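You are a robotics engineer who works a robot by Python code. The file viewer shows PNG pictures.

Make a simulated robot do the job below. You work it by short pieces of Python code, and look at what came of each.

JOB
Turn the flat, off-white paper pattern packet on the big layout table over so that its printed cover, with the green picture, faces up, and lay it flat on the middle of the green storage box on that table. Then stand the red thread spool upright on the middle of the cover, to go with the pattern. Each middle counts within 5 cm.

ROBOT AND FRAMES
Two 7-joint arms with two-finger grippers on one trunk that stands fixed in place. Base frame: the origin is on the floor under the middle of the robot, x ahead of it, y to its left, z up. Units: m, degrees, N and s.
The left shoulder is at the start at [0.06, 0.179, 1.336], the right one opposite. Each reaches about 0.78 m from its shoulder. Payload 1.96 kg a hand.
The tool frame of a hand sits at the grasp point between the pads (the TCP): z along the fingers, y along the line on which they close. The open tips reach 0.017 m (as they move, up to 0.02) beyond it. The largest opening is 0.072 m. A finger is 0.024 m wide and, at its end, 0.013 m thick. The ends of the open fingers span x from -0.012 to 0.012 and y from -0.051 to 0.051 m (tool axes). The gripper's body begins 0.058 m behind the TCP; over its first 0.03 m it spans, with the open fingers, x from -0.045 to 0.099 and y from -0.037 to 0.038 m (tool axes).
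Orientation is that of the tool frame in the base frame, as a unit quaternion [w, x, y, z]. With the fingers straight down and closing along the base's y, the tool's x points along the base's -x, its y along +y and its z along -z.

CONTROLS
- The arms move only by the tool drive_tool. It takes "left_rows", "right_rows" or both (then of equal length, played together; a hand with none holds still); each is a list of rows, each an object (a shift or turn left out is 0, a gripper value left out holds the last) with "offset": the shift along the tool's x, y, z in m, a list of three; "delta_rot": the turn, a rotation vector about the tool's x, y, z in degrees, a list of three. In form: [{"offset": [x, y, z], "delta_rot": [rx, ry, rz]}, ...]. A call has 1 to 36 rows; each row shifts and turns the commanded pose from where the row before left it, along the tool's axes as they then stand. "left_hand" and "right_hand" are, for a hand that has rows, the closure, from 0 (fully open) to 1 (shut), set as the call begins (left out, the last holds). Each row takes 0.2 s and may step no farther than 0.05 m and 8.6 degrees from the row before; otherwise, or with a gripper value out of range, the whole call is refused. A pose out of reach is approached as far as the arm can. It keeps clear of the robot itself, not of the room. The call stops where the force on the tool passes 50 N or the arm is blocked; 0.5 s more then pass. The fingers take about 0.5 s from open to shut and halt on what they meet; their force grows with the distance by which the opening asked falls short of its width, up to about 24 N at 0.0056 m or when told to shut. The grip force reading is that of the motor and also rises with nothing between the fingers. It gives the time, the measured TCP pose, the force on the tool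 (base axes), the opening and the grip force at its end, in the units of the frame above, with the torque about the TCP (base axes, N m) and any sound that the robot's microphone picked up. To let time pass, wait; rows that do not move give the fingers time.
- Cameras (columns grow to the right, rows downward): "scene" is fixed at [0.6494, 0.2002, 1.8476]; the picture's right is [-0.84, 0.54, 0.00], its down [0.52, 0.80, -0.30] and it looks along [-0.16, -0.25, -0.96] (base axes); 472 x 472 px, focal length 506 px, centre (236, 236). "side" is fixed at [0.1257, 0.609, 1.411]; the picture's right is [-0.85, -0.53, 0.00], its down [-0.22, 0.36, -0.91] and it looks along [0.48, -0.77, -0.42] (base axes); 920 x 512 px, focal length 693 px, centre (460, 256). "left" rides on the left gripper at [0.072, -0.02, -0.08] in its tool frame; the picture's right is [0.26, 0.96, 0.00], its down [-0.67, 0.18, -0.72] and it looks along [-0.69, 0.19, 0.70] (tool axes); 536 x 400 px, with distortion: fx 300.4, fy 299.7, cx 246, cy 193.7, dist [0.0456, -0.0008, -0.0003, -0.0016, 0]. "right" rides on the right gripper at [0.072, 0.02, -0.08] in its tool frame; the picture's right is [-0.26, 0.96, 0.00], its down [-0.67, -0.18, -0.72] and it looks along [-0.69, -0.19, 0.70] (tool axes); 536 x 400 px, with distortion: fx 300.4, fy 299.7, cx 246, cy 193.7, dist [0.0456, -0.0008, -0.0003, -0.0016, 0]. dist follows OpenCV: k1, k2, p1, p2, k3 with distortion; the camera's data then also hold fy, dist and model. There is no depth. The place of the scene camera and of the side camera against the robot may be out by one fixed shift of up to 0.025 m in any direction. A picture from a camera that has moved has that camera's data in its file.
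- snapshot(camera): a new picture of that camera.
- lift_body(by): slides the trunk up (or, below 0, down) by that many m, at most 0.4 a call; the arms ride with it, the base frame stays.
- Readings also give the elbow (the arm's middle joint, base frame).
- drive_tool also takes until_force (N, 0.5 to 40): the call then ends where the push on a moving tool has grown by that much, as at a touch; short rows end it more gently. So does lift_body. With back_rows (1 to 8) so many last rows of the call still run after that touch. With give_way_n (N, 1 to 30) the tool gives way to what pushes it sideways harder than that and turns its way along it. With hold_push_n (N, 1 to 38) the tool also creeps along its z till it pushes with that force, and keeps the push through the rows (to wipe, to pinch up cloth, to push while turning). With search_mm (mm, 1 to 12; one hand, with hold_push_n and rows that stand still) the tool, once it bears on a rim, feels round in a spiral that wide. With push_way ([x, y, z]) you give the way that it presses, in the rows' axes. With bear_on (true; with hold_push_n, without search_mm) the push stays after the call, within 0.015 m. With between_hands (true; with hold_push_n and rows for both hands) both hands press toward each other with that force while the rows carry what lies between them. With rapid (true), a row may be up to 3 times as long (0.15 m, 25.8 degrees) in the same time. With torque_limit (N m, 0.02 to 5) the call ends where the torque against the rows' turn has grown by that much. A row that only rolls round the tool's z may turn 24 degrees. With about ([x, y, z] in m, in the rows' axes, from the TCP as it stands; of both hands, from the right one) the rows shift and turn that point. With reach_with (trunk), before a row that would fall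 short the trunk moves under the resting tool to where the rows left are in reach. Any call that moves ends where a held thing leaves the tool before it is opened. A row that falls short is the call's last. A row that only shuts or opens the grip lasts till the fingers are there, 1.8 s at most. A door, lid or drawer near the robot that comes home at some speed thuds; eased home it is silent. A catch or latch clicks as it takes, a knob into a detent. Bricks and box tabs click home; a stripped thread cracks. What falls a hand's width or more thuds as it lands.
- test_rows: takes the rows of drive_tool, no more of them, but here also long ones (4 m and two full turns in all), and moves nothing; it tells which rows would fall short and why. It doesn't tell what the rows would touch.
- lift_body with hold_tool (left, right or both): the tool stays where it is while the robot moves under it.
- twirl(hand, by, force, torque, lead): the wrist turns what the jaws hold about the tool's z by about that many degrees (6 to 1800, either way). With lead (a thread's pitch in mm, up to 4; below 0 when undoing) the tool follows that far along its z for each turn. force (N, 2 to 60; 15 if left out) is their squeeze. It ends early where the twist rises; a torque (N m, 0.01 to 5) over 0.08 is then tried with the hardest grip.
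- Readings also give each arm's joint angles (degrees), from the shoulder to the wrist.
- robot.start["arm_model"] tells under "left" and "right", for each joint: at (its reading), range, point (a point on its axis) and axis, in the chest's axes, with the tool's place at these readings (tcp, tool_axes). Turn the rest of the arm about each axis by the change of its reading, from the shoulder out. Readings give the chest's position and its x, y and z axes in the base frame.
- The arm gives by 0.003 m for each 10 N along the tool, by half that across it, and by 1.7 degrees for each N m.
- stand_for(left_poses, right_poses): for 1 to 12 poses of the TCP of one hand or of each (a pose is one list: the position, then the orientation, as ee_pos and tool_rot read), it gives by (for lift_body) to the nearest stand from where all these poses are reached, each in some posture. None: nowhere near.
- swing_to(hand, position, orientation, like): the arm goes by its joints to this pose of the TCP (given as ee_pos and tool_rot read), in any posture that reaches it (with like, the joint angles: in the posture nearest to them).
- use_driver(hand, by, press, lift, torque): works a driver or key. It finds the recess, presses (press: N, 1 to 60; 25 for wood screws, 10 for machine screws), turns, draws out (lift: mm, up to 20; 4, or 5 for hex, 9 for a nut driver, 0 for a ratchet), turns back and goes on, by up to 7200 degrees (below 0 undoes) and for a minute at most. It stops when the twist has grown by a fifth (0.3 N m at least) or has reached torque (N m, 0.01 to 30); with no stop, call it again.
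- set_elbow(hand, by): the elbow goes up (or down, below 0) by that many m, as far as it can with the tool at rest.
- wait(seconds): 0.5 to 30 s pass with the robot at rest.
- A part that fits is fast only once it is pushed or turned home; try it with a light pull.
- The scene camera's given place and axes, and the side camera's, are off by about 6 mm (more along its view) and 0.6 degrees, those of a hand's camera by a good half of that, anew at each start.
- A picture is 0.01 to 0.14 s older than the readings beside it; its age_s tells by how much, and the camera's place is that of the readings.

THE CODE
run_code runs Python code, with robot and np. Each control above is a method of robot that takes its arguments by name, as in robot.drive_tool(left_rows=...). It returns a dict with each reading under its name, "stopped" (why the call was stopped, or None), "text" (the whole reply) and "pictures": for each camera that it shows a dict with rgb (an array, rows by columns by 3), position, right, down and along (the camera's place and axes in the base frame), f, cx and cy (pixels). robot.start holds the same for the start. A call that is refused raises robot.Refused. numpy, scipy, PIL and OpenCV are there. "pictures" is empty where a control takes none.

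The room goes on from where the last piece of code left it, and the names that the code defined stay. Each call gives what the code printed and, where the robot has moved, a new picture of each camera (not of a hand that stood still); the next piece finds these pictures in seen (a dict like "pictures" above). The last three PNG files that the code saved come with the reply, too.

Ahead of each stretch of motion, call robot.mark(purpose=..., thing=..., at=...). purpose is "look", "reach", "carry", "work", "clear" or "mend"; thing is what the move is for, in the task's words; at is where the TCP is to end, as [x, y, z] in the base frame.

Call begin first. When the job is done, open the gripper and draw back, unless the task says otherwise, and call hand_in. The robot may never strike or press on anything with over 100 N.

Request:
begin()

```text
The code runs in /workdir/runs/start0.
time: 0.0
left_ee_pos: [0.3551, 0.1874, 1.2473]
left_tool_rot: [-0.001, 0.0, 1.0, 0.0]
left_contact_force: [-0.1, 0.1, 0.1]
left_wrist_torque: [0.03, 0.0, 0.01]
left_finger_gap: 0.0719
left_grip_force: 0.2
left_joint angles: [1.6, -0.8, 0.0, 130.0, 0.0, 50.8, -1.6]
left_elbow: [0.0923, 0.1771, 1.6087]
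right_ee_pos: [0.3339, -0.0631, 1.2339]
right_tool_rot: [-0.001, 0.0, 1.0, 0.0]
right_contact_force: [0.6, 0.2, -1.0]
right_wrist_torque: [0.0, 0.02, 0.01]
right_finger_gap: 0.0721
right_grip_force: 0.1
right_joint angles: [-0.2, 1.2, 22.8, 130.6, -0.6, 48.2, 23.3]
right_elbow: [0.0993, -0.1639, 1.6035]
trunk travel left (down, up): [-0.881, 0.109]
chest position: [0.0012, 0.0012, 1.336]
chest axes: [[1.0, 0.0004, -0.001], [-0.0004, 1.0, -0.0003], [0.001, 0.0003, 1.0]]
at 0 s; pictures: scene, right, left, side
```

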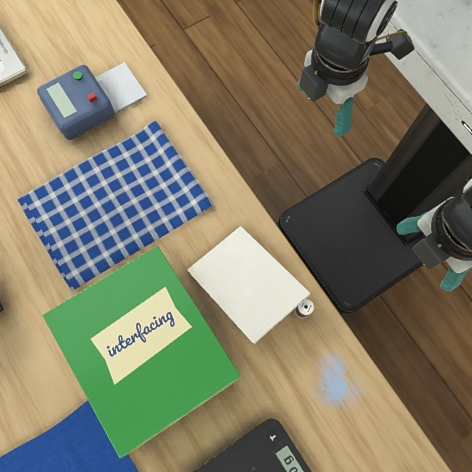

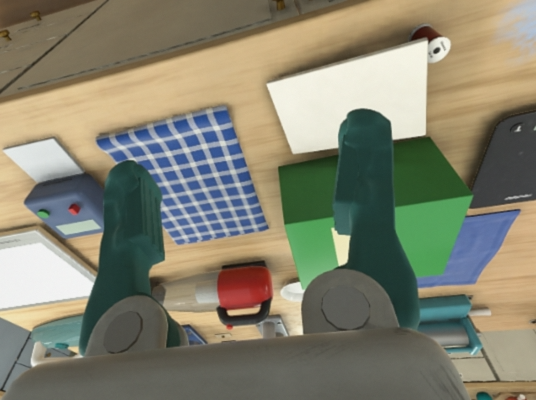

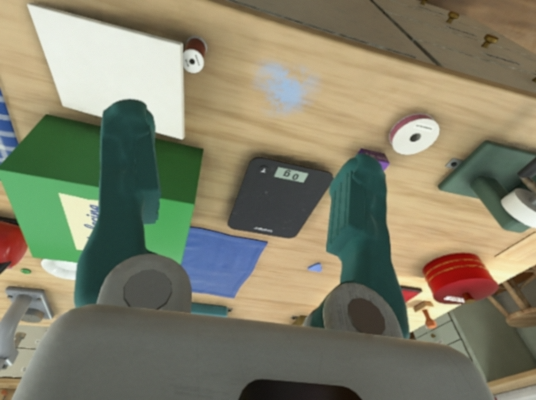

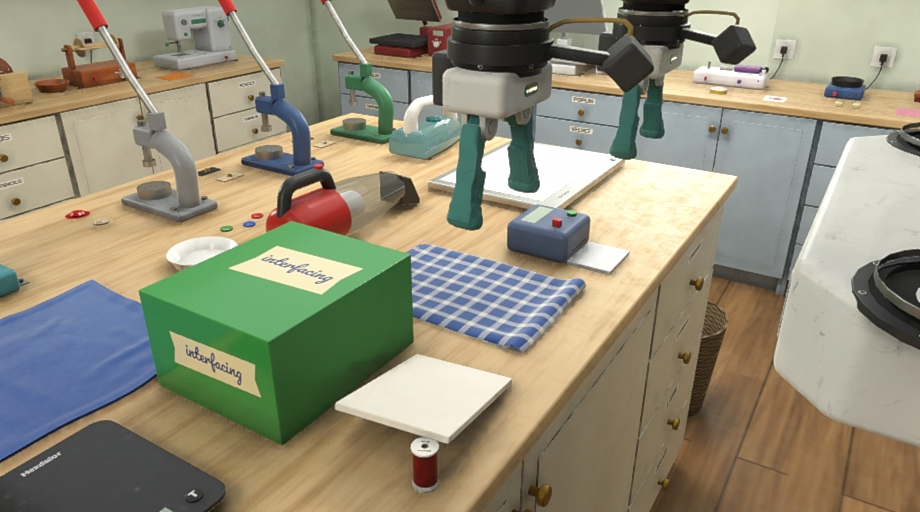

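```python
import numpy as np, cv2
from PIL import Image
S=robot.start
print(S.keys())
for k,v in S['pictures'].items():
    print(k,{a:(b if a!='rgb' else b.shape) for a,b in v.items()})
print(S['arm_model'])
def crop(p,box,sc,name):
    im=Image.fromarray(p['rgb']).crop(box)
    im=im.resize((im.width*sc,im.height*sc),Image.BICUBIC); im.save(name)
P=S['pictures']
crop(P['side'],(310,330,550,512),5,'a.png')
crop(P['scene'],(170,210,330,360),7,'b.png')
crop(P['left'],(10,0,230,160),5,'c.png')
```

```text
dict_keys(['stopped', 'text', 'time', 'left_ee_pos', 'left_tool_rot', 'left_contact_force', 'left_wrist_torque', 'left_finger_gap', 'left_grip_force', 'left_joint angles', 'left_elbow', 'right_ee_pos', 'right_tool_rot', 'right_contact_force', 'right_wrist_torque', 'right_finger_gap', 'right_grip_force', 'right_joint angles', 'right_elbow', 'trunk travel left (down, up)', 'chest position', 'chest axes', 'pictures', 'arm_model'])
scene {'position': array([0.6494, 0.2002, 1.8476]), 'right': array([-0.8397,  0.543 ,  0.    ]), 'down': array([ 0.5188,  0.8022, -0.2954]), 'along': array([-0.1604, -0.2481, -0.9554]), 'f': 506.0, 'cx': 236.0, 'cy': 236.0, 'age_s': 0.112, 'rgb': (472, 472, 3)}
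right {'position': array([ 0.2627, -0.0421,  1.3137]), 'right': array([ 2.624e-01,  9.650e-01, -4.000e-04]), 'down': array([ 0.6748, -0.1832,  0.7149]), 'along': array([ 0.6898, -0.1879, -0.6993]), 'f': 300.4, 'cx': 246.0, 'cy': 193.7, 'fy': 299.7, 'dist': array([ 0.0456, -0.0008, -0.0003, -0.0016,  0.    ]), 'model': 'radial', 'age_s': 0.12, 'rgb': (400, 536, 3)}
left {'position': array([0.2839, 0.1673, 1.3279]), 'right': array([-2.630e-01,  9.648e-01,  5.000e-04]), 'down': array([0.6746, 0.1836, 0.715 ]), 'along': array([ 0.6897,  0.1883, -0.6992]), 'f': 300.4, 'cx': 246.0, 'cy': 193.7, 'fy': 299.7, 'dist': array([ 0.0456, -0.0008, -0.0003, -0.0016,  0.    ]), 'model': 'radial', 'age_s': 0.102, 'rgb': (400, 536, 3)}
side {'position': array([0.1257, 0.609 , 1.411 ]), 'right': array([-0.8511, -0.525 ,  0.    ]), 'down': array([-0.221 ,  0.3583, -0.9071]), 'along': array([ 0.4762, -0.772 , -0.421 ]), 'f': 693.4, 'cx': 460.0, 'cy': 256.0, 'age_s': 0.111, 'rgb': (512, 920, 3)}
{'left': {'at': [1.62, -0.8, -0.03, 129.98, -0.01, 50.82, -1.63], 'range': [[-129.0, 129.0], [-18.0, 155.0], [-147.0, 147.0], [2.0, 147.0], [-164.0, 164.0], [-115.0, 55.0], [-172.0, 172.0]], 'point': [[0.0588, 0.1782, -0.0995], [0.0587, 0.1782, 0.0005], [0.0575, 0.1781, 0.0815], [0.0892, 0.179, 0.2709], [0.1887, 0.1819, 0.2345], [0.3538, 0.1867, 0.1002], [0.3538, 0.1867, 0.0302]], 'axis': [[-0.001, -0.0003, 1.0], [-0.0283, 0.9996, 0.0002], [0.0149, 0.0007, -0.9999], [-0.0288, 0.9996, 0.0002], [-0.7755, -0.0225, 0.6309], [-0.0287, 0.9996, 0.0003], [-0.0011, -0.0003, 1.0]], 'slides': [False, False, False, False, False, False, False], 'tcp': [0.354, 0.1867, -0.0878], 'tool_axes': [[-1.0, -0.0003, -0.0011], [-0.0003, 1.0, 0.0003], [0.0011, 0.0003, -1.0]]}, 'right': {'at': [-0.17, 1.25, 22.79, 130.62, -0.65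, 48.24, 23.34], 'range': [[-129.0, 129.0], [-18.0, 155.0], [-147.0, 147.0], [2.0, 147.0], [-164.0, 164.0], [-115.0, 55.0], [-172.0, 172.0]], 'point': [[0.0588, -0.1789, -0.0996], [0.0587, -0.1789, 0.0004], [0.0604, -0.1789, 0.0814], [0.0961, -0.1655, 0.2696], [0.186, -0.127, 0.2287], [0.3319, -0.064, 0.0871], [0.3319, -0.064, 0.0171]], 'axis': [[0.001, 0.0003, -1.0], [-0.003, 1.0, 0.0003], [0.0208, -0.0002, 0.9998], [-0.39, 0.9208, 0.0083], [0.6852, 0.2962, -0.6654], [-0.3969, 0.9179, -0.0001], [0.0008, 0.0002, -1.0]], 'slides': [False, False, False, False, False, False, False], 'tcp': [0.332, -0.0639, -0.1009], 'tool_axes': [[-1.0, -0.0008, -0.0008], [-0.0008, 1.0, 0.0002], [0.0008, 0.0002, -1.0]]}}
at 0 s; pictures: a.png, b.png, c.png
```

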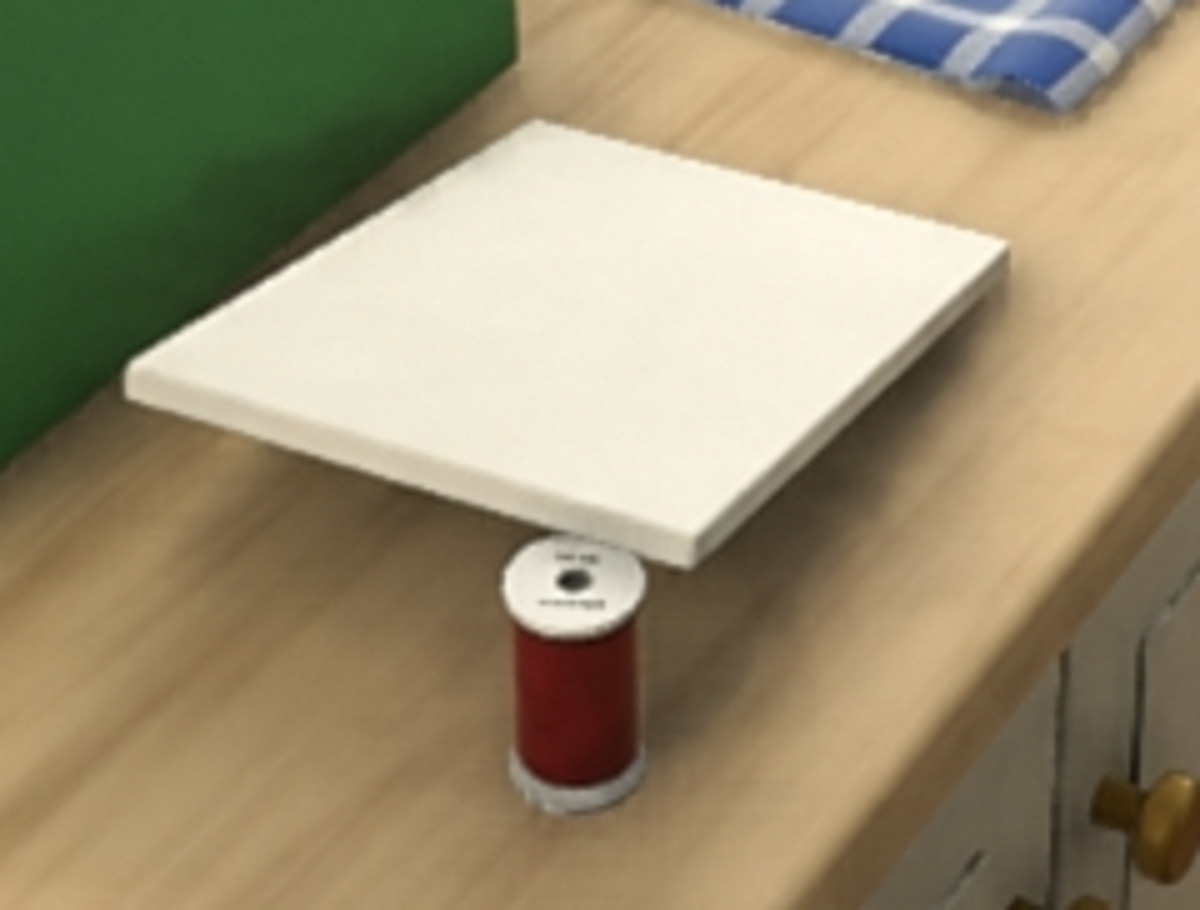

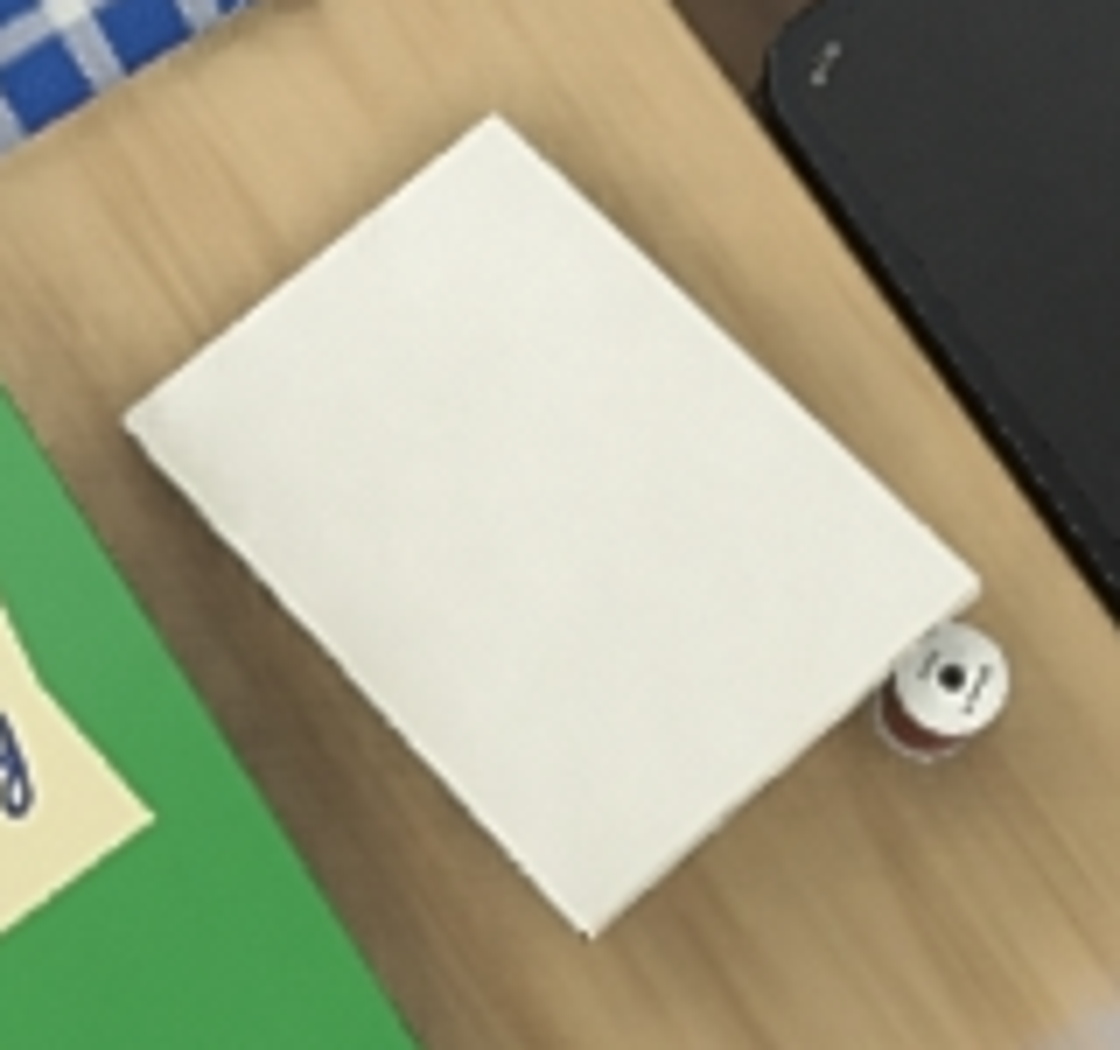

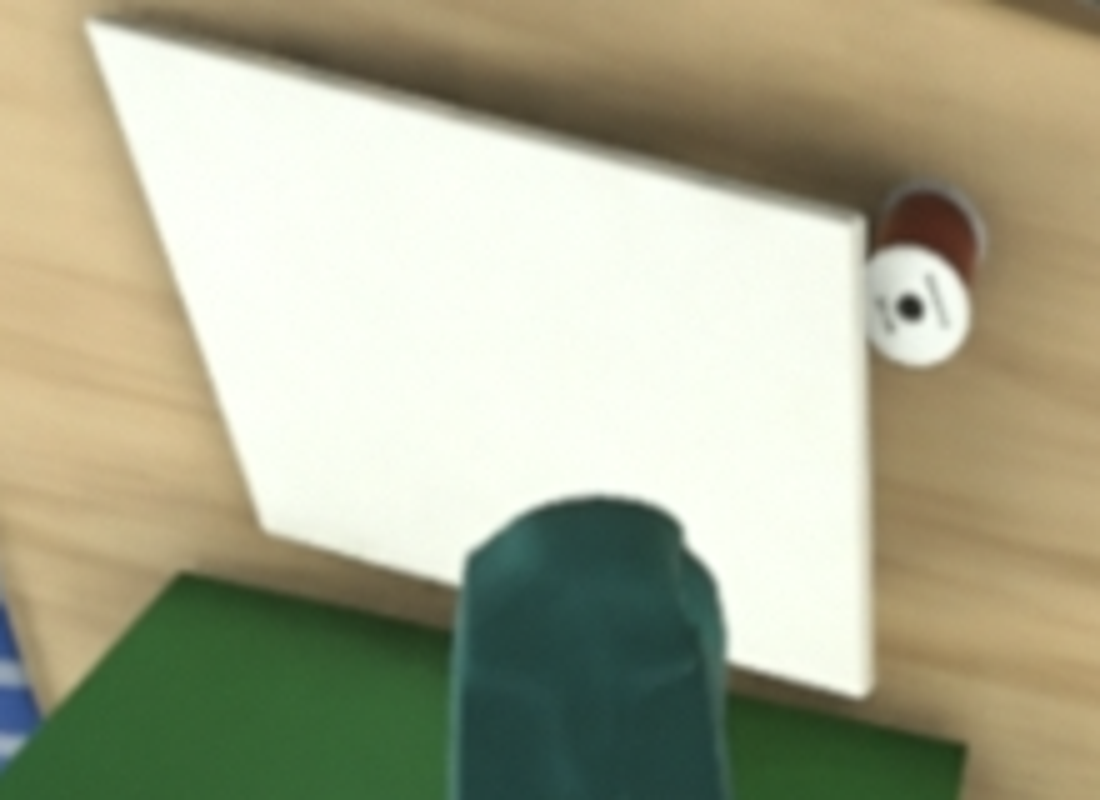

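```python
crop(P['right'],(250,10,490,230),5,'a.png')
crop(P['side'],(120,200,440,460),4,'b.png')
crop(P['scene'],(30,230,260,470),5,'c.png')
```

```text
at 0 s; pictures: a.png, b.png, c.png
```

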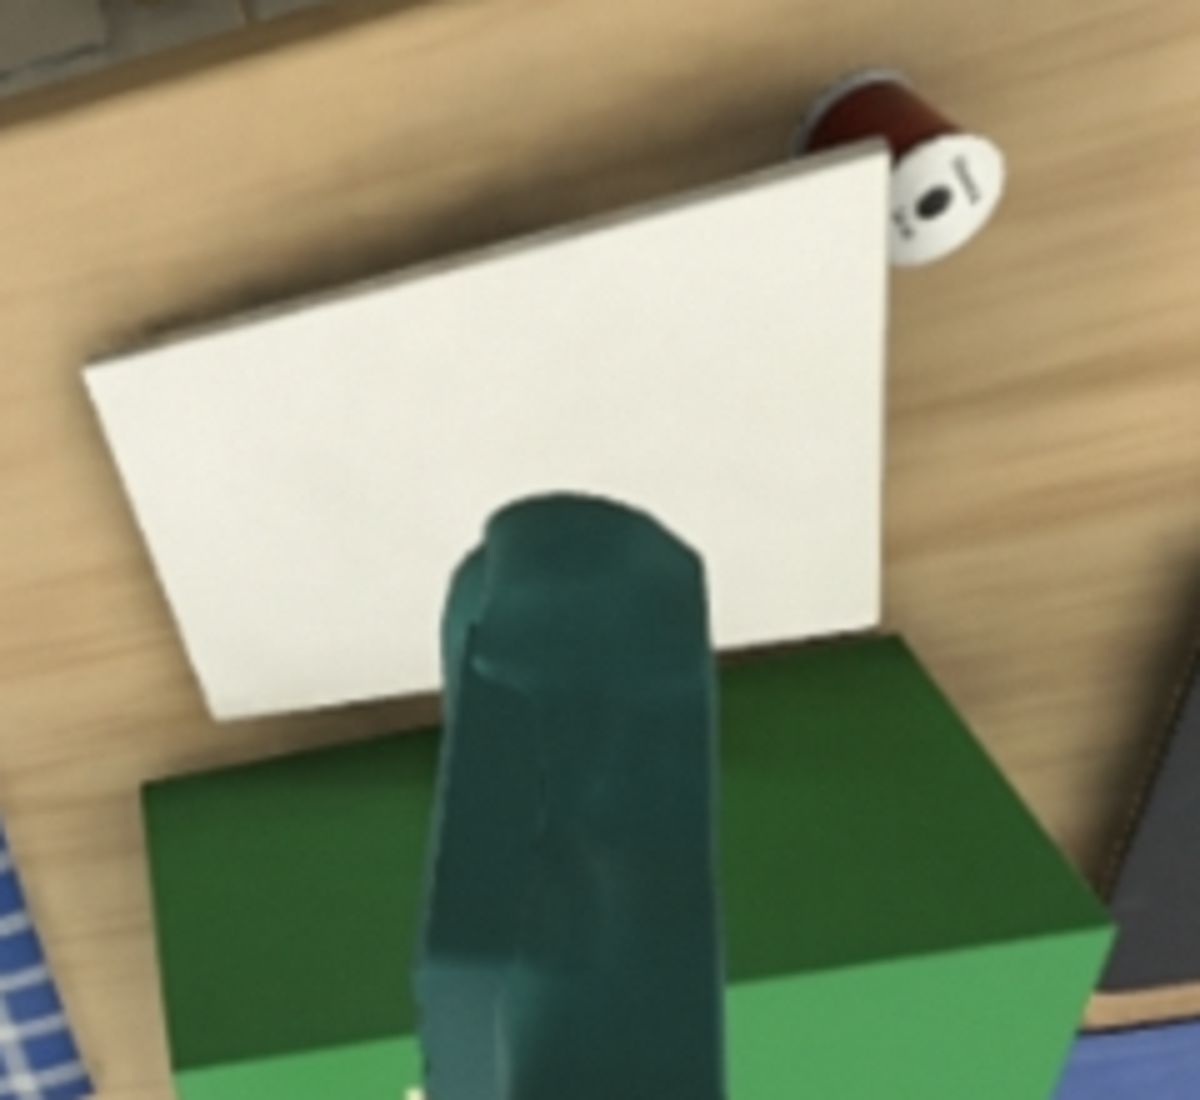

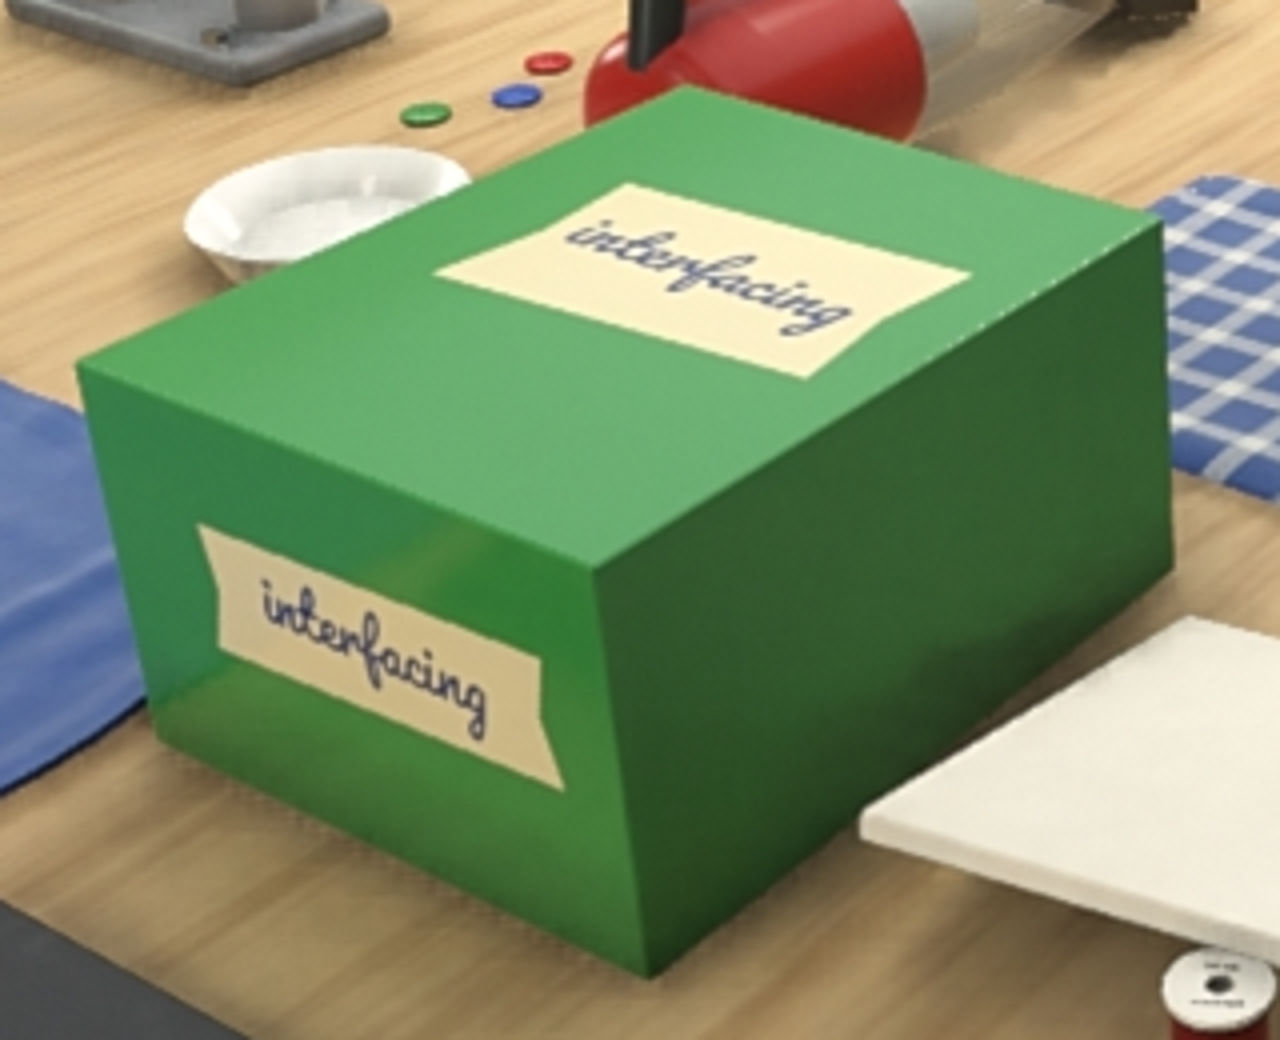

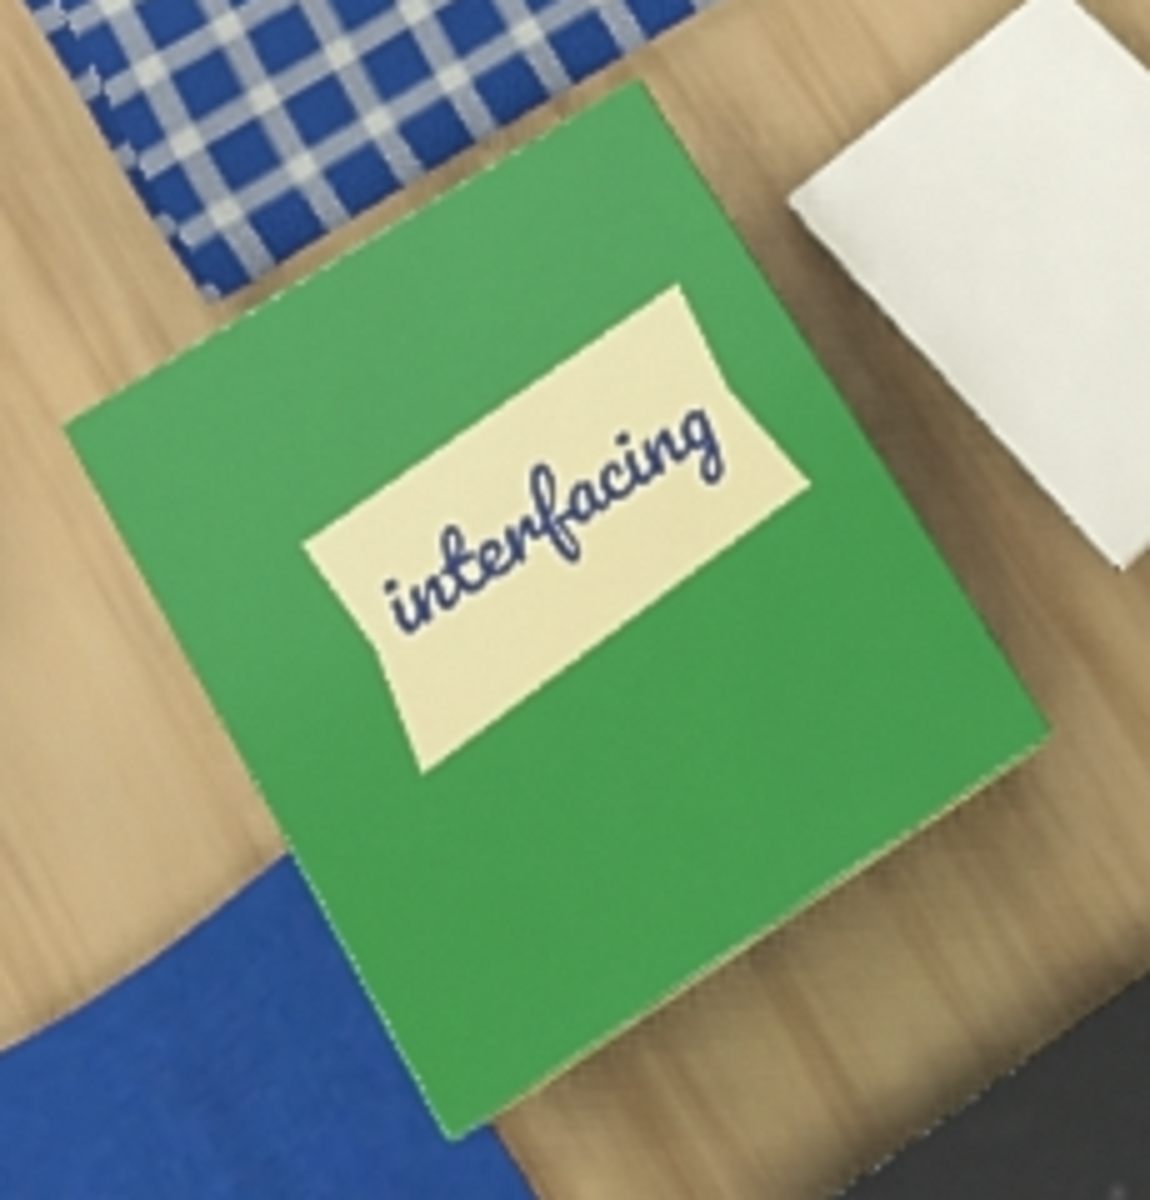

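```python
from scipy.optimize import least_squares
from scipy.spatial.transform import Rotation as Rot, Slerp
np.set_printoptions(precision=4,suppress=True,linewidth=150)
def camR(p):
    M=np.array([p['right'],p['down'],p['along']]); u,s,vt=np.linalg.svd(M); return u@vt
def proj(p,X,dp=np.zeros(3),dr=np.zeros(3)):
    R=camR(p)@Rot.from_rotvec(dr).as_matrix()
    c=(np.atleast_2d(X)-p['position']-dp)@R.T
    x=c[:,0]/c[:,2]; y=c[:,1]/c[:,2]
    if 'dist' in p:
        k1,k2,p1,p2,k3=p['dist']; r2=x*x+y*y; g=1+k1*r2+k2*r2**2+k3*r2**3
        x,y=x*g+2*p1*x*y+p2*(r2+2*x*x), y*g+p1*(r2+2*y*y)+2*p2*x*y
    return np.c_[p['f']*x+p['cx'],p.get('fy',p['f'])*y+p['cy']]
def ray(p,uv,dr=np.zeros(3)):
    K=np.array([[p['f'],0,p['cx']],[0,p.get('fy',p['f']),p['cy']],[0,0,1]])
    xy=cv2.undistortPoints(np.array([[uv]],float),K,p.get('dist',np.zeros(5)))[0,0]
    d=(camR(p)@Rot.from_rotvec(dr).as_matrix()).T@np.r_[xy,1]; return d/np.linalg.norm(d)
def U(o,s,u,v): return (o[0]+u/s,o[1]+v/s)
sc1=lambda u,v:U((170,210),7,u,v); sd1=lambda u,v:U((310,330),5,u,v); l1=lambda u,v:U((10,0),5,u,v)
r1=lambda u,v:U((250,10),5,u,v); sd2=lambda u,v:U((120,200),4,u,v); sc2=lambda u,v:U((30,230),5,u,v)
obs={
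'A':dict(scene=sc1(494,112),side=sd1(1008,243),left=l1(86,20),right=r1(82,370)),
'B':dict(scene=sc1(981,580),side=sd1(694,537),left=l1(850,227),right=r1(888,152)),
'C':dict(scene=sc1(590,936),side=sd1(126,366),left=l1(862,698),right=r1(879,624)),
'D':dict(scene=sc1(124,418),side=sd1(538,119),left=l1(264,529),right=r1(216,721)),
'sp':dict(scene=sc1(951,677),side=sd1(574,580),left=l1(910,308),right=r1(933,203)),
'bNR':dict(scene=sc2(640,78),side=sd2(1162,217),right=r1(174,1071),left=(0.5,169)),
'bNL':dict(scene=sc2(1051,733),side=sd2(595,570),right=r1(1116,925),left=(194.5,204)),
'bFL':dict(scene=sc2(452,1139),side=sd2(77,363)),
'bFR':dict(scene=sc2(65,428),side=sd2(685,85)),
'bNRb':dict(side=sd2(1174,570),right=r1(142,784),left=l1(184,571)),
'bNLb':dict(side=sd2(650,980),right=r1(899,633),left=l1(967,745)),
'lab1':dict(scene=sc2(680,283),side=sd2(973,273)),
'lab2':dict(scene=sc2(812,484),side=sd2(808,379)),
'lab3':dict(scene=sc2(422,775),side=sd2(433,273)),
'lab4':dict(scene=sc2(302,543),side=sd2(626,182)),
}
del obs['bNR']['left']
def tri(o,PP=None,cal=None):
    PP=PP or P
    A=np.zeros((3,3));b=np.zeros(3)
    for c,uv in o.items():
        dp,dr=(cal[c] if cal and c in cal else (np.zeros(3),np.zeros(3)))
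        d=ray(PP[c],uv,dr);M=np.eye(3)-np.outer(d,d);A+=M;b+=M@(PP[c]['position']+dp)
    return np.linalg.solve(A,b)
for k,o in obs.items():
    f={c:o[c] for c in o if c in('scene','side')}; h={c:o[c] for c in o if c in('left','right')}
    print(k,tri(f) if len(f)>1 else None,tri(h) if len(h)>1 else None)
names=list(obs);cams=['scene','side','left','right']
def unpack(x):
    sh=x[:3];cal={}
    for i,c in enumerate(cams):
        v=x[3+6*i:9+6*i]; cal[c]=(v[:3]+(sh if i<2 else 0),v[3:])
    return cal,x[27:].reshape(-1,3)
def res(x):
    cal,X=unpack(x);r=[x[:3]/0.013]
    for i,c in enumerate(cams):
        v=x[3+6*i:9+6*i];s=1 if i<2 else .55
        r+=[v[:3]/(0.004*s),v[3:]/(np.radians(.4)*s)]
    for k,Xk in zip(names,X):
        for c,uv in obs[k].items(): r.append((proj(P[c],Xk,*cal[c])[0]-uv)/0.5)
    D=dict(zip(names,X))
    z=np.array([D[k][2] for k in ['bNR','bNL','bFL','bFR','lab1','lab2','lab3','lab4']]); r.append((z-z.mean())/0.0005)
    r.append((D['bNR']-D['bNRb'])[:2]/0.0005);r.append((D['bNL']-D['bNLb'])[:2]/0.0005);r.append([(D['bNRb']-D['bNLb'])[2]/0.0005])
    return np.concatenate(r)
x0=np.r_[np.zeros(27),np.concatenate([tri(obs[k]) for k in names])]
sol=least_squares(res,x0);cal,X=unpack(sol.x);G=dict(zip(names,X))
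print(sol.cost,sol.x[:3]);
for c in cal:print(c,cal[c][0],np.degrees(cal[c][1]))
for k in G:print(k,G[k])
for a,b in ['AB','BC','CD','DA']:print(a,b,np.linalg.norm(G[a]-G[b]))
```

```text
A [ 0.466  -0.0648  0.8846] [ 0.4672 -0.0668  0.8846]
B [0.4397 0.1263 0.9346] [0.4412 0.1261 0.9383]
C [0.5762 0.147  0.9379] [0.5801 0.1444 0.9382]
D [ 0.6018 -0.0451  0.8874] [ 0.6057 -0.0484  0.8862]
sp [0.4593 0.1422 0.9261] [0.4606 0.1421 0.9295]
bNR [ 0.629  -0.0747  1.0199] None
bNL [0.6296 0.1821 1.0181] [0.6362 0.1807 1.0174]
bFL [0.8455 0.1829 1.0209] None
bFR [ 0.8462 -0.0734  1.0223] None
bNRb None [ 0.6362 -0.0802  0.8767]
bNLb None [0.6359 0.1807 0.8791]
lab1 [ 0.6539 -0.0056  1.0214] None
lab2 [0.6519 0.0745 1.02  ] None
lab3 [0.8016 0.0853 1.0217] None
lab4 [0.7994 0.0019 1.0225] None
10.4378969819267 [ 0.0045 -0.0062  0.0059]
scene [ 0.0043 -0.0067  0.0069] [-0.1467 -0.3573  0.4028]
side [ 0.005  -0.0063  0.0054] [-0.3023 -0.2145 -0.0343]
left [ 0.0008 -0.0005  0.0006] [0.1078 0.0119 0.0577]
right [-0.0009  0.0007 -0.0008] [ 0.0419 -0.1444 -0.2253]
A [ 0.4645 -0.0657  0.8895]
B [0.439  0.1253 0.9409]
C [0.576  0.144  0.9416]
D [ 0.6005 -0.0471  0.8913]
sp [0.4583 0.1412 0.9324]
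bNR [ 0.6286 -0.0778  1.0222]
bNL [0.6296 0.1791 1.0219]
bFL [0.8466 0.1785 1.0222]
bFR [ 0.8467 -0.0785  1.0223]
bNRb [ 0.6287 -0.0776  0.8841]
bNLb [0.6298 0.1792 0.8843]
lab1 [ 0.6541 -0.0096  1.0226]
lab2 [0.6519 0.0711 1.0224]
lab3 [0.8024 0.0807 1.0224]
lab4 [ 0.8002 -0.0028  1.0225]
A B 0.19949928170622605
B C 0.13830160263830366
C D 0.19905021172250564
D A 0.1373270144454691
at 0 s; pictures: none, as the robot has not moved
```

```python
crop(P['side'],(420,0,780,240),4,'a.png')
AM=S['arm_model']
chest0=np.array(S['chest position'])
def fk(h,q,chest=None,full=False):
    m=AM[h];chest=chest0 if chest is None else chest
    R=np.eye(3);t=np.zeros(3);pts=[]
    for i in range(7):
        a=np.array(m['axis'][i]);a/=np.linalg.norm(a);p=np.array(m['point'][i])
        pts.append(R@p+t+chest)
        Ri=Rot.from_rotvec(a*np.radians(q[i]-m['at'][i])).as_matrix()
        t=R@(p-Ri@p)+t;R=R@Ri
    T=Rot.from_matrix(R@np.array(m['tool_axes']).T)
    pos=R@np.array(m['tcp'])+t+chest
    return (pos,T,pts) if full else (pos,T)
def ik(h,pos,R,q0,chest=None,w=1e-4):
    rg=np.array(AM[h]['range']);q0=np.clip(q0,rg[:,0]+.5,rg[:,1]-.5)
    def r(q):
        p,T=fk(h,q,chest);return np.r_[(p-pos)*10,(T*R.inv()).as_rotvec()*2,(q-q0)*w]
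    s=least_squares(r,q0,bounds=(rg[:,0],rg[:,1]),x_scale=50)
    return s.x,np.linalg.norm(s.fun[:6])
def Q(R): q=R.as_quat();return [float(q[3]),*map(float,q[:3])]
def RQ(q): return Rot.from_quat([*q[1:],q[0]])
def nrm(v): v=np.array(v,float);return v/np.linalg.norm(v)
def frame(z,x):
    z=nrm(z);x=nrm(np.array(x,float)-z*np.dot(x,z));return Rot.from_matrix(np.c_[x,np.cross(z,x),z])
u=nrm(G['B']+G['C']-G['A']-G['D']);v=nrm(G['C']+G['D']-G['A']-G['B']);n=nrm(np.cross(v,u))
print(u,v,n,u@v)
# thickness
for k,uv in (('B',sd1(693,569)),('C',sd1(127,399))):
    s=least_squares(lambda t:proj(P['side'],G[k]-n*t[0],*cal['side'])[0]-uv,[.008]);print(k,s.x,s.fun)
def onz(c,uv,z,PP=None):
    PP=PP or P
    dp,dr=cal[c];d=ray(PP[c],uv,dr);o=PP[c]['position']+dp;return o+d*(z-o[2])/d[2]
print('table edge',onz('scene',sc1(670,0),.884),onz('scene',sc1(1120,628),.884))
print('scale',onz('scene',(275,419),.9),onz('scene',(196,470),.9),onz('scene',(311,470),.9))
print('spool rim',onz('side',sd1(502,585),.9324),onz('side',sd1(647,585),.9324), 'base front',onz('side',sd1(578,813),.884))
edge=(G['B']+G['C'])/2-n*.004
Rg=frame(-u,-v);pg=edge-u*.005+n*.002
Rp=frame([1,0,0],[0,1,0]);pp=np.array([.607,.05,1.027])
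print(pg,Q(Rg),Q(Rp))
rng=np.random.default_rng(0)
for nm,(p_,R_) in dict(pre=(pg+u*.06,Rg),g=(pg,Rg),p=(pp,Rp)).items():
    for s0 in ([0,60,0,60,80,-80,130],[0,60,0,60,-80,-80,-130],[0,60,0,60,80,-80,-130],[0,60,0,60,-80,-80,130],[0,60,0,90,0,-60,90],[0,60,0,90,0,-60,-90]):
        q,e=ik('left',p_,R_,np.array(s0,float))
        if e<.01:print(nm,q.round(0),fk('left',q,full=True)[2][3])
print(robot.stand_for(left_poses=[list(pg)+Q(Rg),list(pg+u*.06)+Q(Rg),list(pp)+Q(Rp)]))
```

```text
[-0.1254  0.9587  0.2552] [0.9908 0.1353 0.0091] [ 0.0258 -0.2539  0.9669] 0.007798396653474685
B [0.0072] [-0.5785 -0.0684]
C [0.0079] [-0.6333 -0.0512]
table edge [ 0.4016 -0.0682  0.884 ] [0.4015 0.1525 0.884 ]
scale [0.6146 0.2717 0.9   ] [0.7757 0.265  0.9   ] [0.6097 0.3742 0.9   ]
spool rim [0.4701 0.1503 0.9324] [0.4447 0.1346 0.9324] base front [0.4497 0.1542 0.884 ]
[0.5081 0.1304 0.938 ] [0.041881436735708044, -0.048558490835522515, 0.790706853050613, -0.6088273078332851] [0.5, 0.5, 0.5, 0.5]
pre [  -5.  126.  -81.   44.  -14. -114.  135.] [0.2765 0.1957 1.1726]
pre [ 17. 104. -15.  44. -95. -93. 120.] [0.3002 0.2629 1.2399]
pre [   5.  110.  -41.   44.  -65. -104.  122.] [0.302  0.2254 1.221 ]
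g [ -13.  127.  -77.   45.  -13. -108.  136.] [0.2738 0.1643 1.169 ]
g [ 11. 105. -12.  45. -92. -87. 120.] [0.3059 0.2349 1.2342]
g [ -1. 110. -37.  45. -62. -98. 122.] [0.3039 0.1957 1.2172]
p [  13.   97.   37.   80.  -15.  -78. -125.] [0.3227 0.2167 1.2765]
p [-21.  86.  -2.  80.  22. -76. -93.] [0.3132 0.081  1.3222]
p [-33.  88. -15.  80.  33. -71. -84.] [0.2914 0.038  1.3148]
p [-44.  92. -27.  80.  43. -65. -76.] [0.2655 0.0052 1.2984]
p [ -13.   86.    8.   80.   13.  -79. -101.] [0.3238 0.1148 1.3203]
{'stopped': None, 'text': 'by: -0.2', 'by': -0.2, 'pictures': {}}
at 0 s; pictures: scene, side, a.png
```

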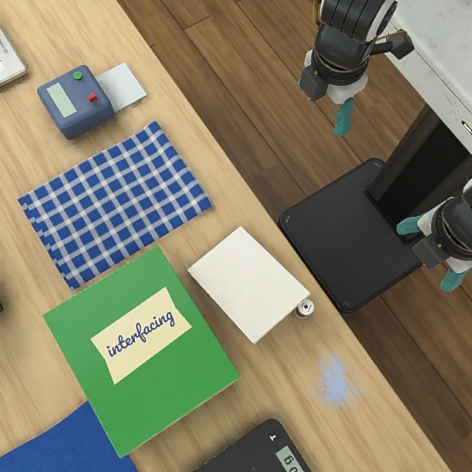

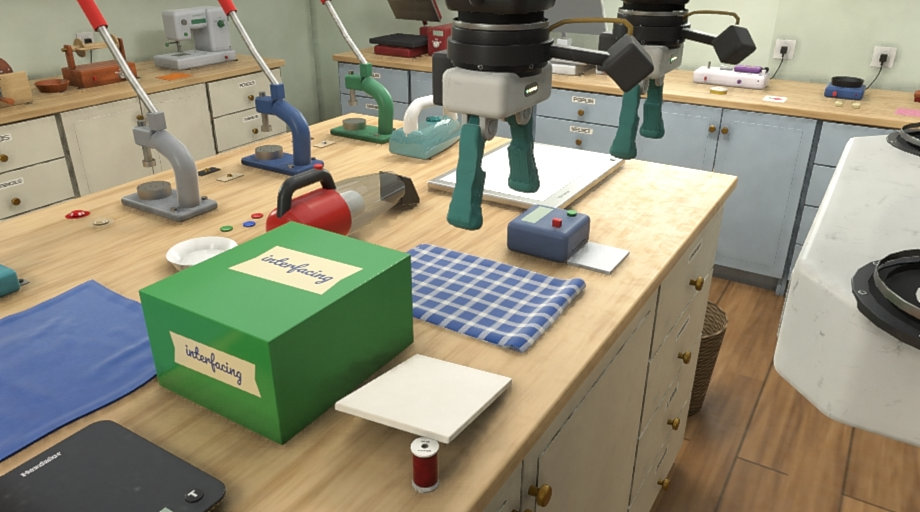

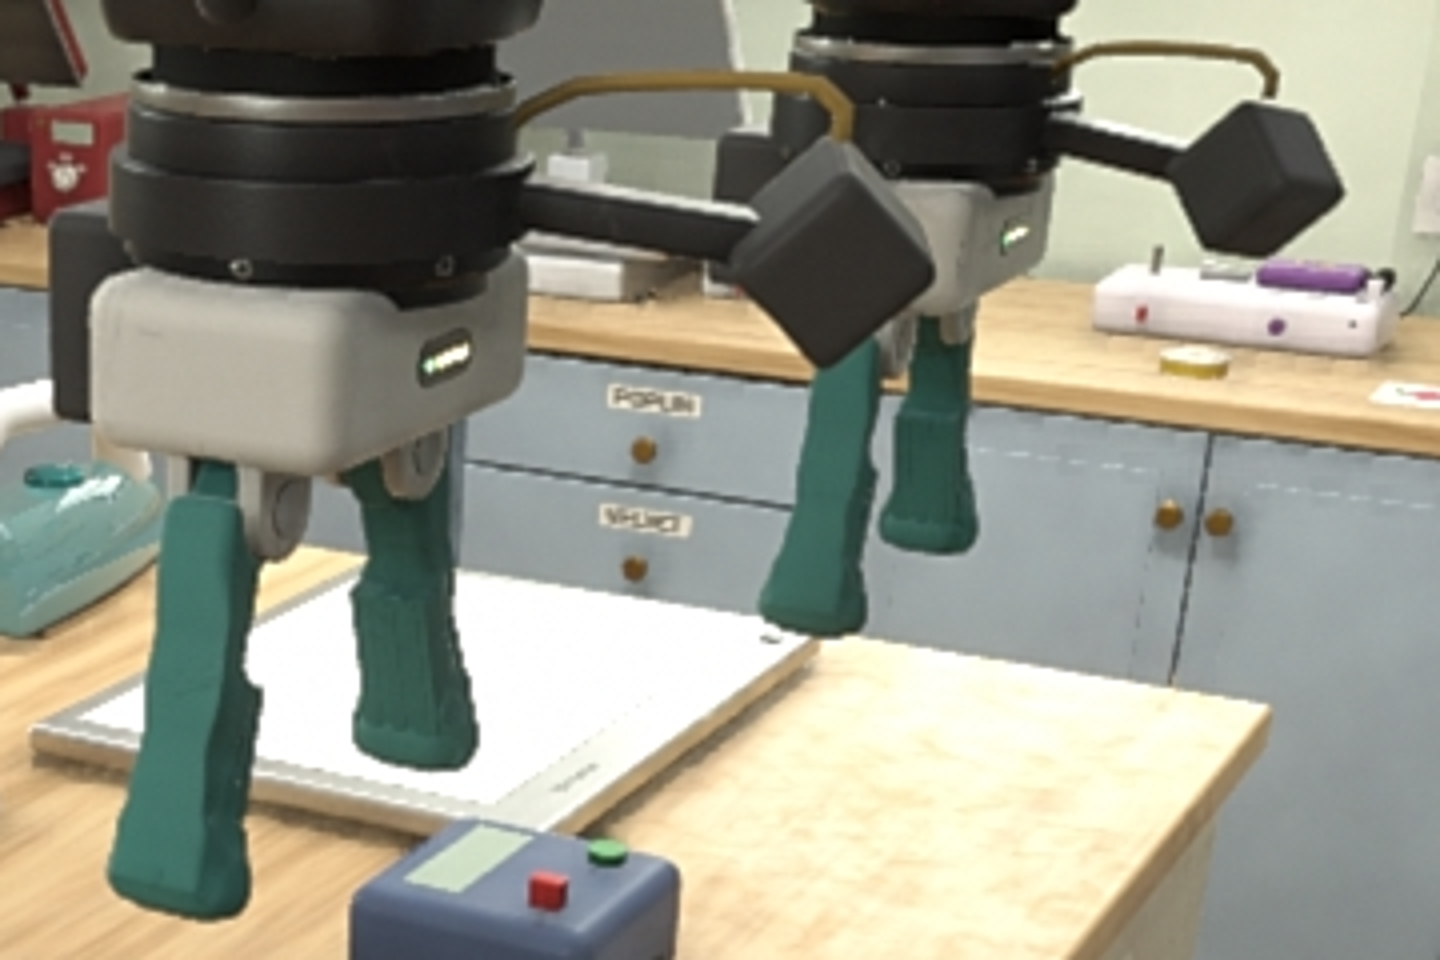

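```python
def pose(p,R): return [float(a) for a in p]+Q(R)
def Rsp(az,tilt,up=False):
    a=np.radians(az);t=np.radians(tilt)
    return frame([np.cos(a)*np.sin(t),np.sin(a)*np.sin(t),-np.cos(t)],np.array([np.cos(a),np.sin(a),0.3])*(1 if up else -1))
tests=dict(pre6=(pg+u*.06,Rg),pre4=(pg+u*.04,Rg),g=(pg,Rg),p=(pp,Rp),pback=(pp-[.04,0,0],Rp),
 sg=(G['sp']-[0,0,.018],Rsp(0,40)),sp1=([.705,.05,1.06],Rsp(-10,40)),sp2=([.735,.05,1.06],Rsp(-10,40)))
for k,(p_,R_) in tests.items(): print(k,robot.stand_for(left_poses=[pose(p_,R_)])['text'])
q0=np.array(S['left_joint angles'])
for dz in (0,-.1,-.2):
    ch=chest0+[0,0,dz];print('dz',dz)
    for s0 in ([20,70,0,70,-90,-85,120],[0,70,-30,70,-70,-95,120],[40,70,40,70,-130,-75,120]):
        q,e=ik('left',pg+u*.05,Rg,np.array(s0,float),ch);print(q.round(0),round(e,3),fk('left',q,ch,True)[2][3])
        print('   ',[tuple(fk('left',q0+(q-q0)*t,ch)[0].round(2).tolist()) for t in np.linspace(0,1,9)])
```

```text
pre6 by: -0.3
pre4 by: -0.2
g by: -0.2
p by: -0.1
pback by: 0.0
sg by: 0.0
sp1 by: -0.1
sp2 by: None
dz 0
[  19.  103.   -8.   44. -101.  -89.  120.] 0.0 [0.2993 0.2671 1.2414]
    [(0.36, 0.19, 1.25), (0.46, 0.24, 1.23), (0.55, 0.27, 1.22), (0.62, 0.29, 1.19), (0.67, 0.28, 1.16), (0.68, 0.26, 1.11), (0.65, 0.23, 1.06), (0.59, 0.2, 1.0), (0.5, 0.18, 0.95)]
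[  9. 107. -30.  44. -76. -99. 121.] 0.0 [0.3043 0.2338 1.23  ]
    [(0.36, 0.19, 1.25), (0.46, 0.24, 1.23), (0.55, 0.29, 1.21), (0.62, 0.32, 1.19), (0.67, 0.32, 1.17), (0.68, 0.3, 1.12), (0.66, 0.26, 1.06), (0.6, 0.21, 1.0), (0.5, 0.18, 0.95)]
[  35.  105.   23.   44. -139.  -78.  127.] 0.0 [0.2751 0.3114 1.2349]
    [(0.36, 0.19, 1.25), (0.45, 0.23, 1.23), (0.55, 0.25, 1.21), (0.62, 0.24, 1.18), (0.66, 0.22, 1.15), (0.67, 0.2, 1.1), (0.64, 0.18, 1.05), (0.58, 0.17, 1.0), (0.5, 0.18, 0.95)]
dz -0.1
[  18.   79.   -8.   72. -104.  -89.  116.] 0.0 [0.317  0.2669 1.2534]
    [(0.36, 0.19, 1.15), (0.44, 0.23, 1.13), (0.52, 0.26, 1.13), (0.58, 0.27, 1.11), (0.62, 0.26, 1.09), (0.64, 0.24, 1.06), (0.62, 0.21, 1.02), (0.57, 0.19, 0.98), (0.5, 0.18, 0.95)]
[   2.   85.  -31.   72.  -81. -104.  116.] 0.0 [0.3307 0.2054 1.2312]
    [(0.36, 0.19, 1.15), (0.44, 0.23, 1.13), (0.52, 0.27, 1.12), (0.59, 0.29, 1.11), (0.63, 0.29, 1.09), (0.64, 0.26, 1.06), (0.63, 0.23, 1.02), (0.58, 0.19, 0.98), (0.5, 0.18, 0.95)]
[  40.   83.   25.   72. -136.  -72.  126.] 0.0 [0.2763 0.3443 1.2402]
    [(0.36, 0.19, 1.15), (0.43, 0.23, 1.13), (0.51, 0.25, 1.12), (0.57, 0.25, 1.1), (0.61, 0.23, 1.07), (0.62, 0.21, 1.04), (0.6, 0.19, 1.01), (0.56, 0.18, 0.98), (0.5, 0.18, 0.95)]
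dz -0.2
[  18.   61.   -7.   86. -106.  -90.  121.] 0.0 [0.299  0.2599 1.2384]
    [(0.36, 0.19, 1.05), (0.43, 0.23, 1.04), (0.51, 0.26, 1.04), (0.57, 0.27, 1.04), (0.6, 0.25, 1.04), (0.62, 0.23, 1.02), (0.6, 0.2, 1.0), (0.56, 0.18, 0.97), (0.5, 0.18, 0.95)]
[  -2.   68.  -35.   86.  -85. -107.  119.] 0.0 [0.321  0.1889 1.2126]
    [(0.36, 0.19, 1.05), (0.44, 0.23, 1.04), (0.51, 0.27, 1.04), (0.57, 0.28, 1.04), (0.61, 0.27, 1.03), (0.62, 0.25, 1.02), (0.61, 0.21, 1.0), (0.56, 0.19, 0.97), (0.5, 0.18, 0.95)]
[  44.   65.   28.   86. -134.  -72.  131.] 0.0 [0.256  0.3476 1.2219]
    [(0.36, 0.19, 1.05), (0.43, 0.23, 1.04), (0.5, 0.25, 1.03), (0.55, 0.25, 1.02), (0.59, 0.23, 1.01), (0.6, 0.21, 0.99), (0.59, 0.18, 0.98), (0.55, 0.17, 0.97), (0.5, 0.18, 0.95)]
at 0 s; pictures: scene, side
```

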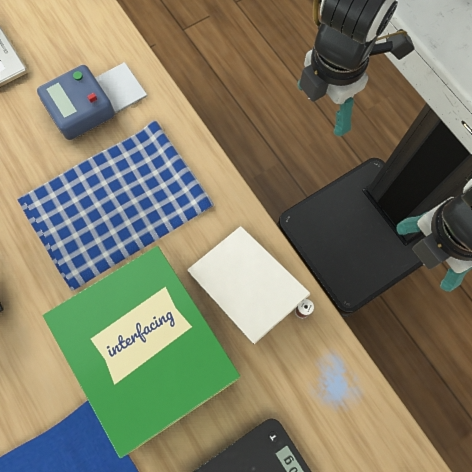

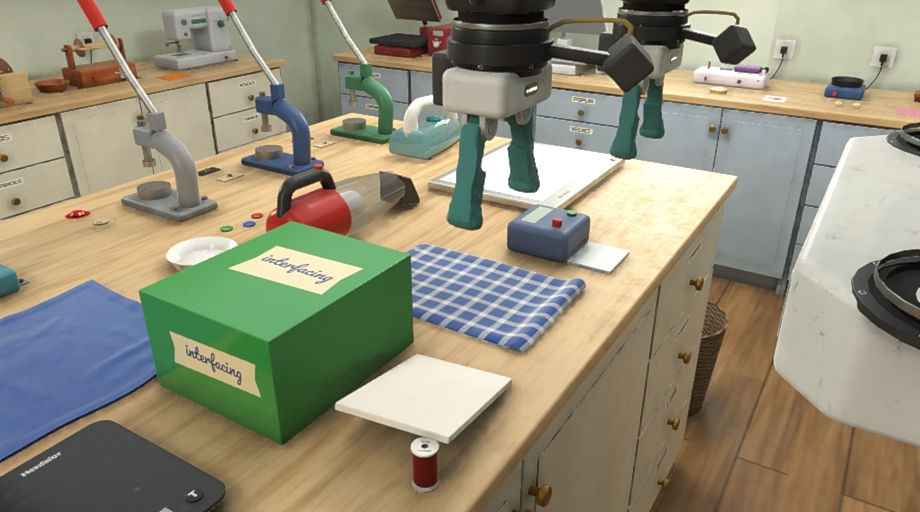

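```python
def mkrows(p0,R0,poses):
    rows=[];p0=np.array(p0,float)
    for p1,R1 in poses:
        rows.append(dict(offset=R0.inv().apply(np.array(p1)-p0).tolist(),delta_rot=np.degrees((R0.inv()*R1).as_rotvec()).tolist()));p0=np.array(p1,float);R0=R1
    return rows
pL=np.array(S['left_ee_pos']);RL=RQ(S['left_tool_rot'])
for k,(p_,R_) in tests.items():
    r=robot.test_rows(left_rows=mkrows(pL,RL,[(p_,R_)]));print(k,r['text']);print()
print(r.keys())
q,e=ik('left',pg+u*.05+[0,0,.12],Rg,np.array([25,75,5,75,-110,-85,120.]))
path=[fk('left',q0+(q-q0)*t) for t in np.linspace(0,1,17)[1:]]
print(q,robot.test_rows(left_rows=mkrows(pL,RL,path))['text'])
for k in ('sp1','sp2','p'):
    p_,R_=tests[k];w=np.array(p_)-R_.apply([0,0,.188]);print(k,w,np.linalg.norm(w-[.06,.179,1.336]),np.linalg.norm((w-[.06,.179,1.336])[:2]))
```

```text
pre6 left hand would fall short: row 1 (row 1: joint 6 at its end (1 is at the shoulder); short by 0.053 m and 12.0 degrees; another posture of the arm reaches the last pose; with reach_with the robot looks for a place from which the rows are in reach)

pre4 left hand would fall short: row 1 (row 1: joint 6 at its end (1 is at the shoulder); short by 0.046 m and 10.0 degrees; another posture of the arm reaches the last pose; with reach_with the robot looks for a place from which the rows are in reach)

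g left hand would fall short: row 1 (row 1: joint 6 at its end (1 is at the shoulder); short by 0.034 m and 7.0 degrees; another posture of the arm reaches the last pose; with reach_with the robot looks for a place from which the rows are in reach)

p left hand would fall short: row 1 (row 1: the arm would meet the other arm; short by 0.084 m and 28.0 degrees; another posture of the arm reaches the last pose; with reach_with the robot looks for a place from which the rows are in reach)

pback left hand would fall short: row 1 (row 1: the arm would meet the other arm; short by 0.088 m and 32.0 degrees; another posture of the arm reaches the last pose; with reach_with the robot looks for a place from which the rows are in reach)

sg every row is in reach

sp1 every row is in reach

sp2 every row is in reach

dict_keys(['stopped', 'text', 'every row is in reach', 'pictures'])
[  24.7349   74.9938    2.1411   75.3347 -112.7868  -83.5412  118.737 ] every row is in reach
sp1 [0.586 0.071 1.204] 0.5529506847050788 0.5369681342958821
sp2 [0.616 0.071 1.204] 0.5815616640190655 0.5663870466297843
p [0.419 0.05  1.027] 0.49092056383899835 0.3814734591029892
at 0 s; pictures: scene, side
```

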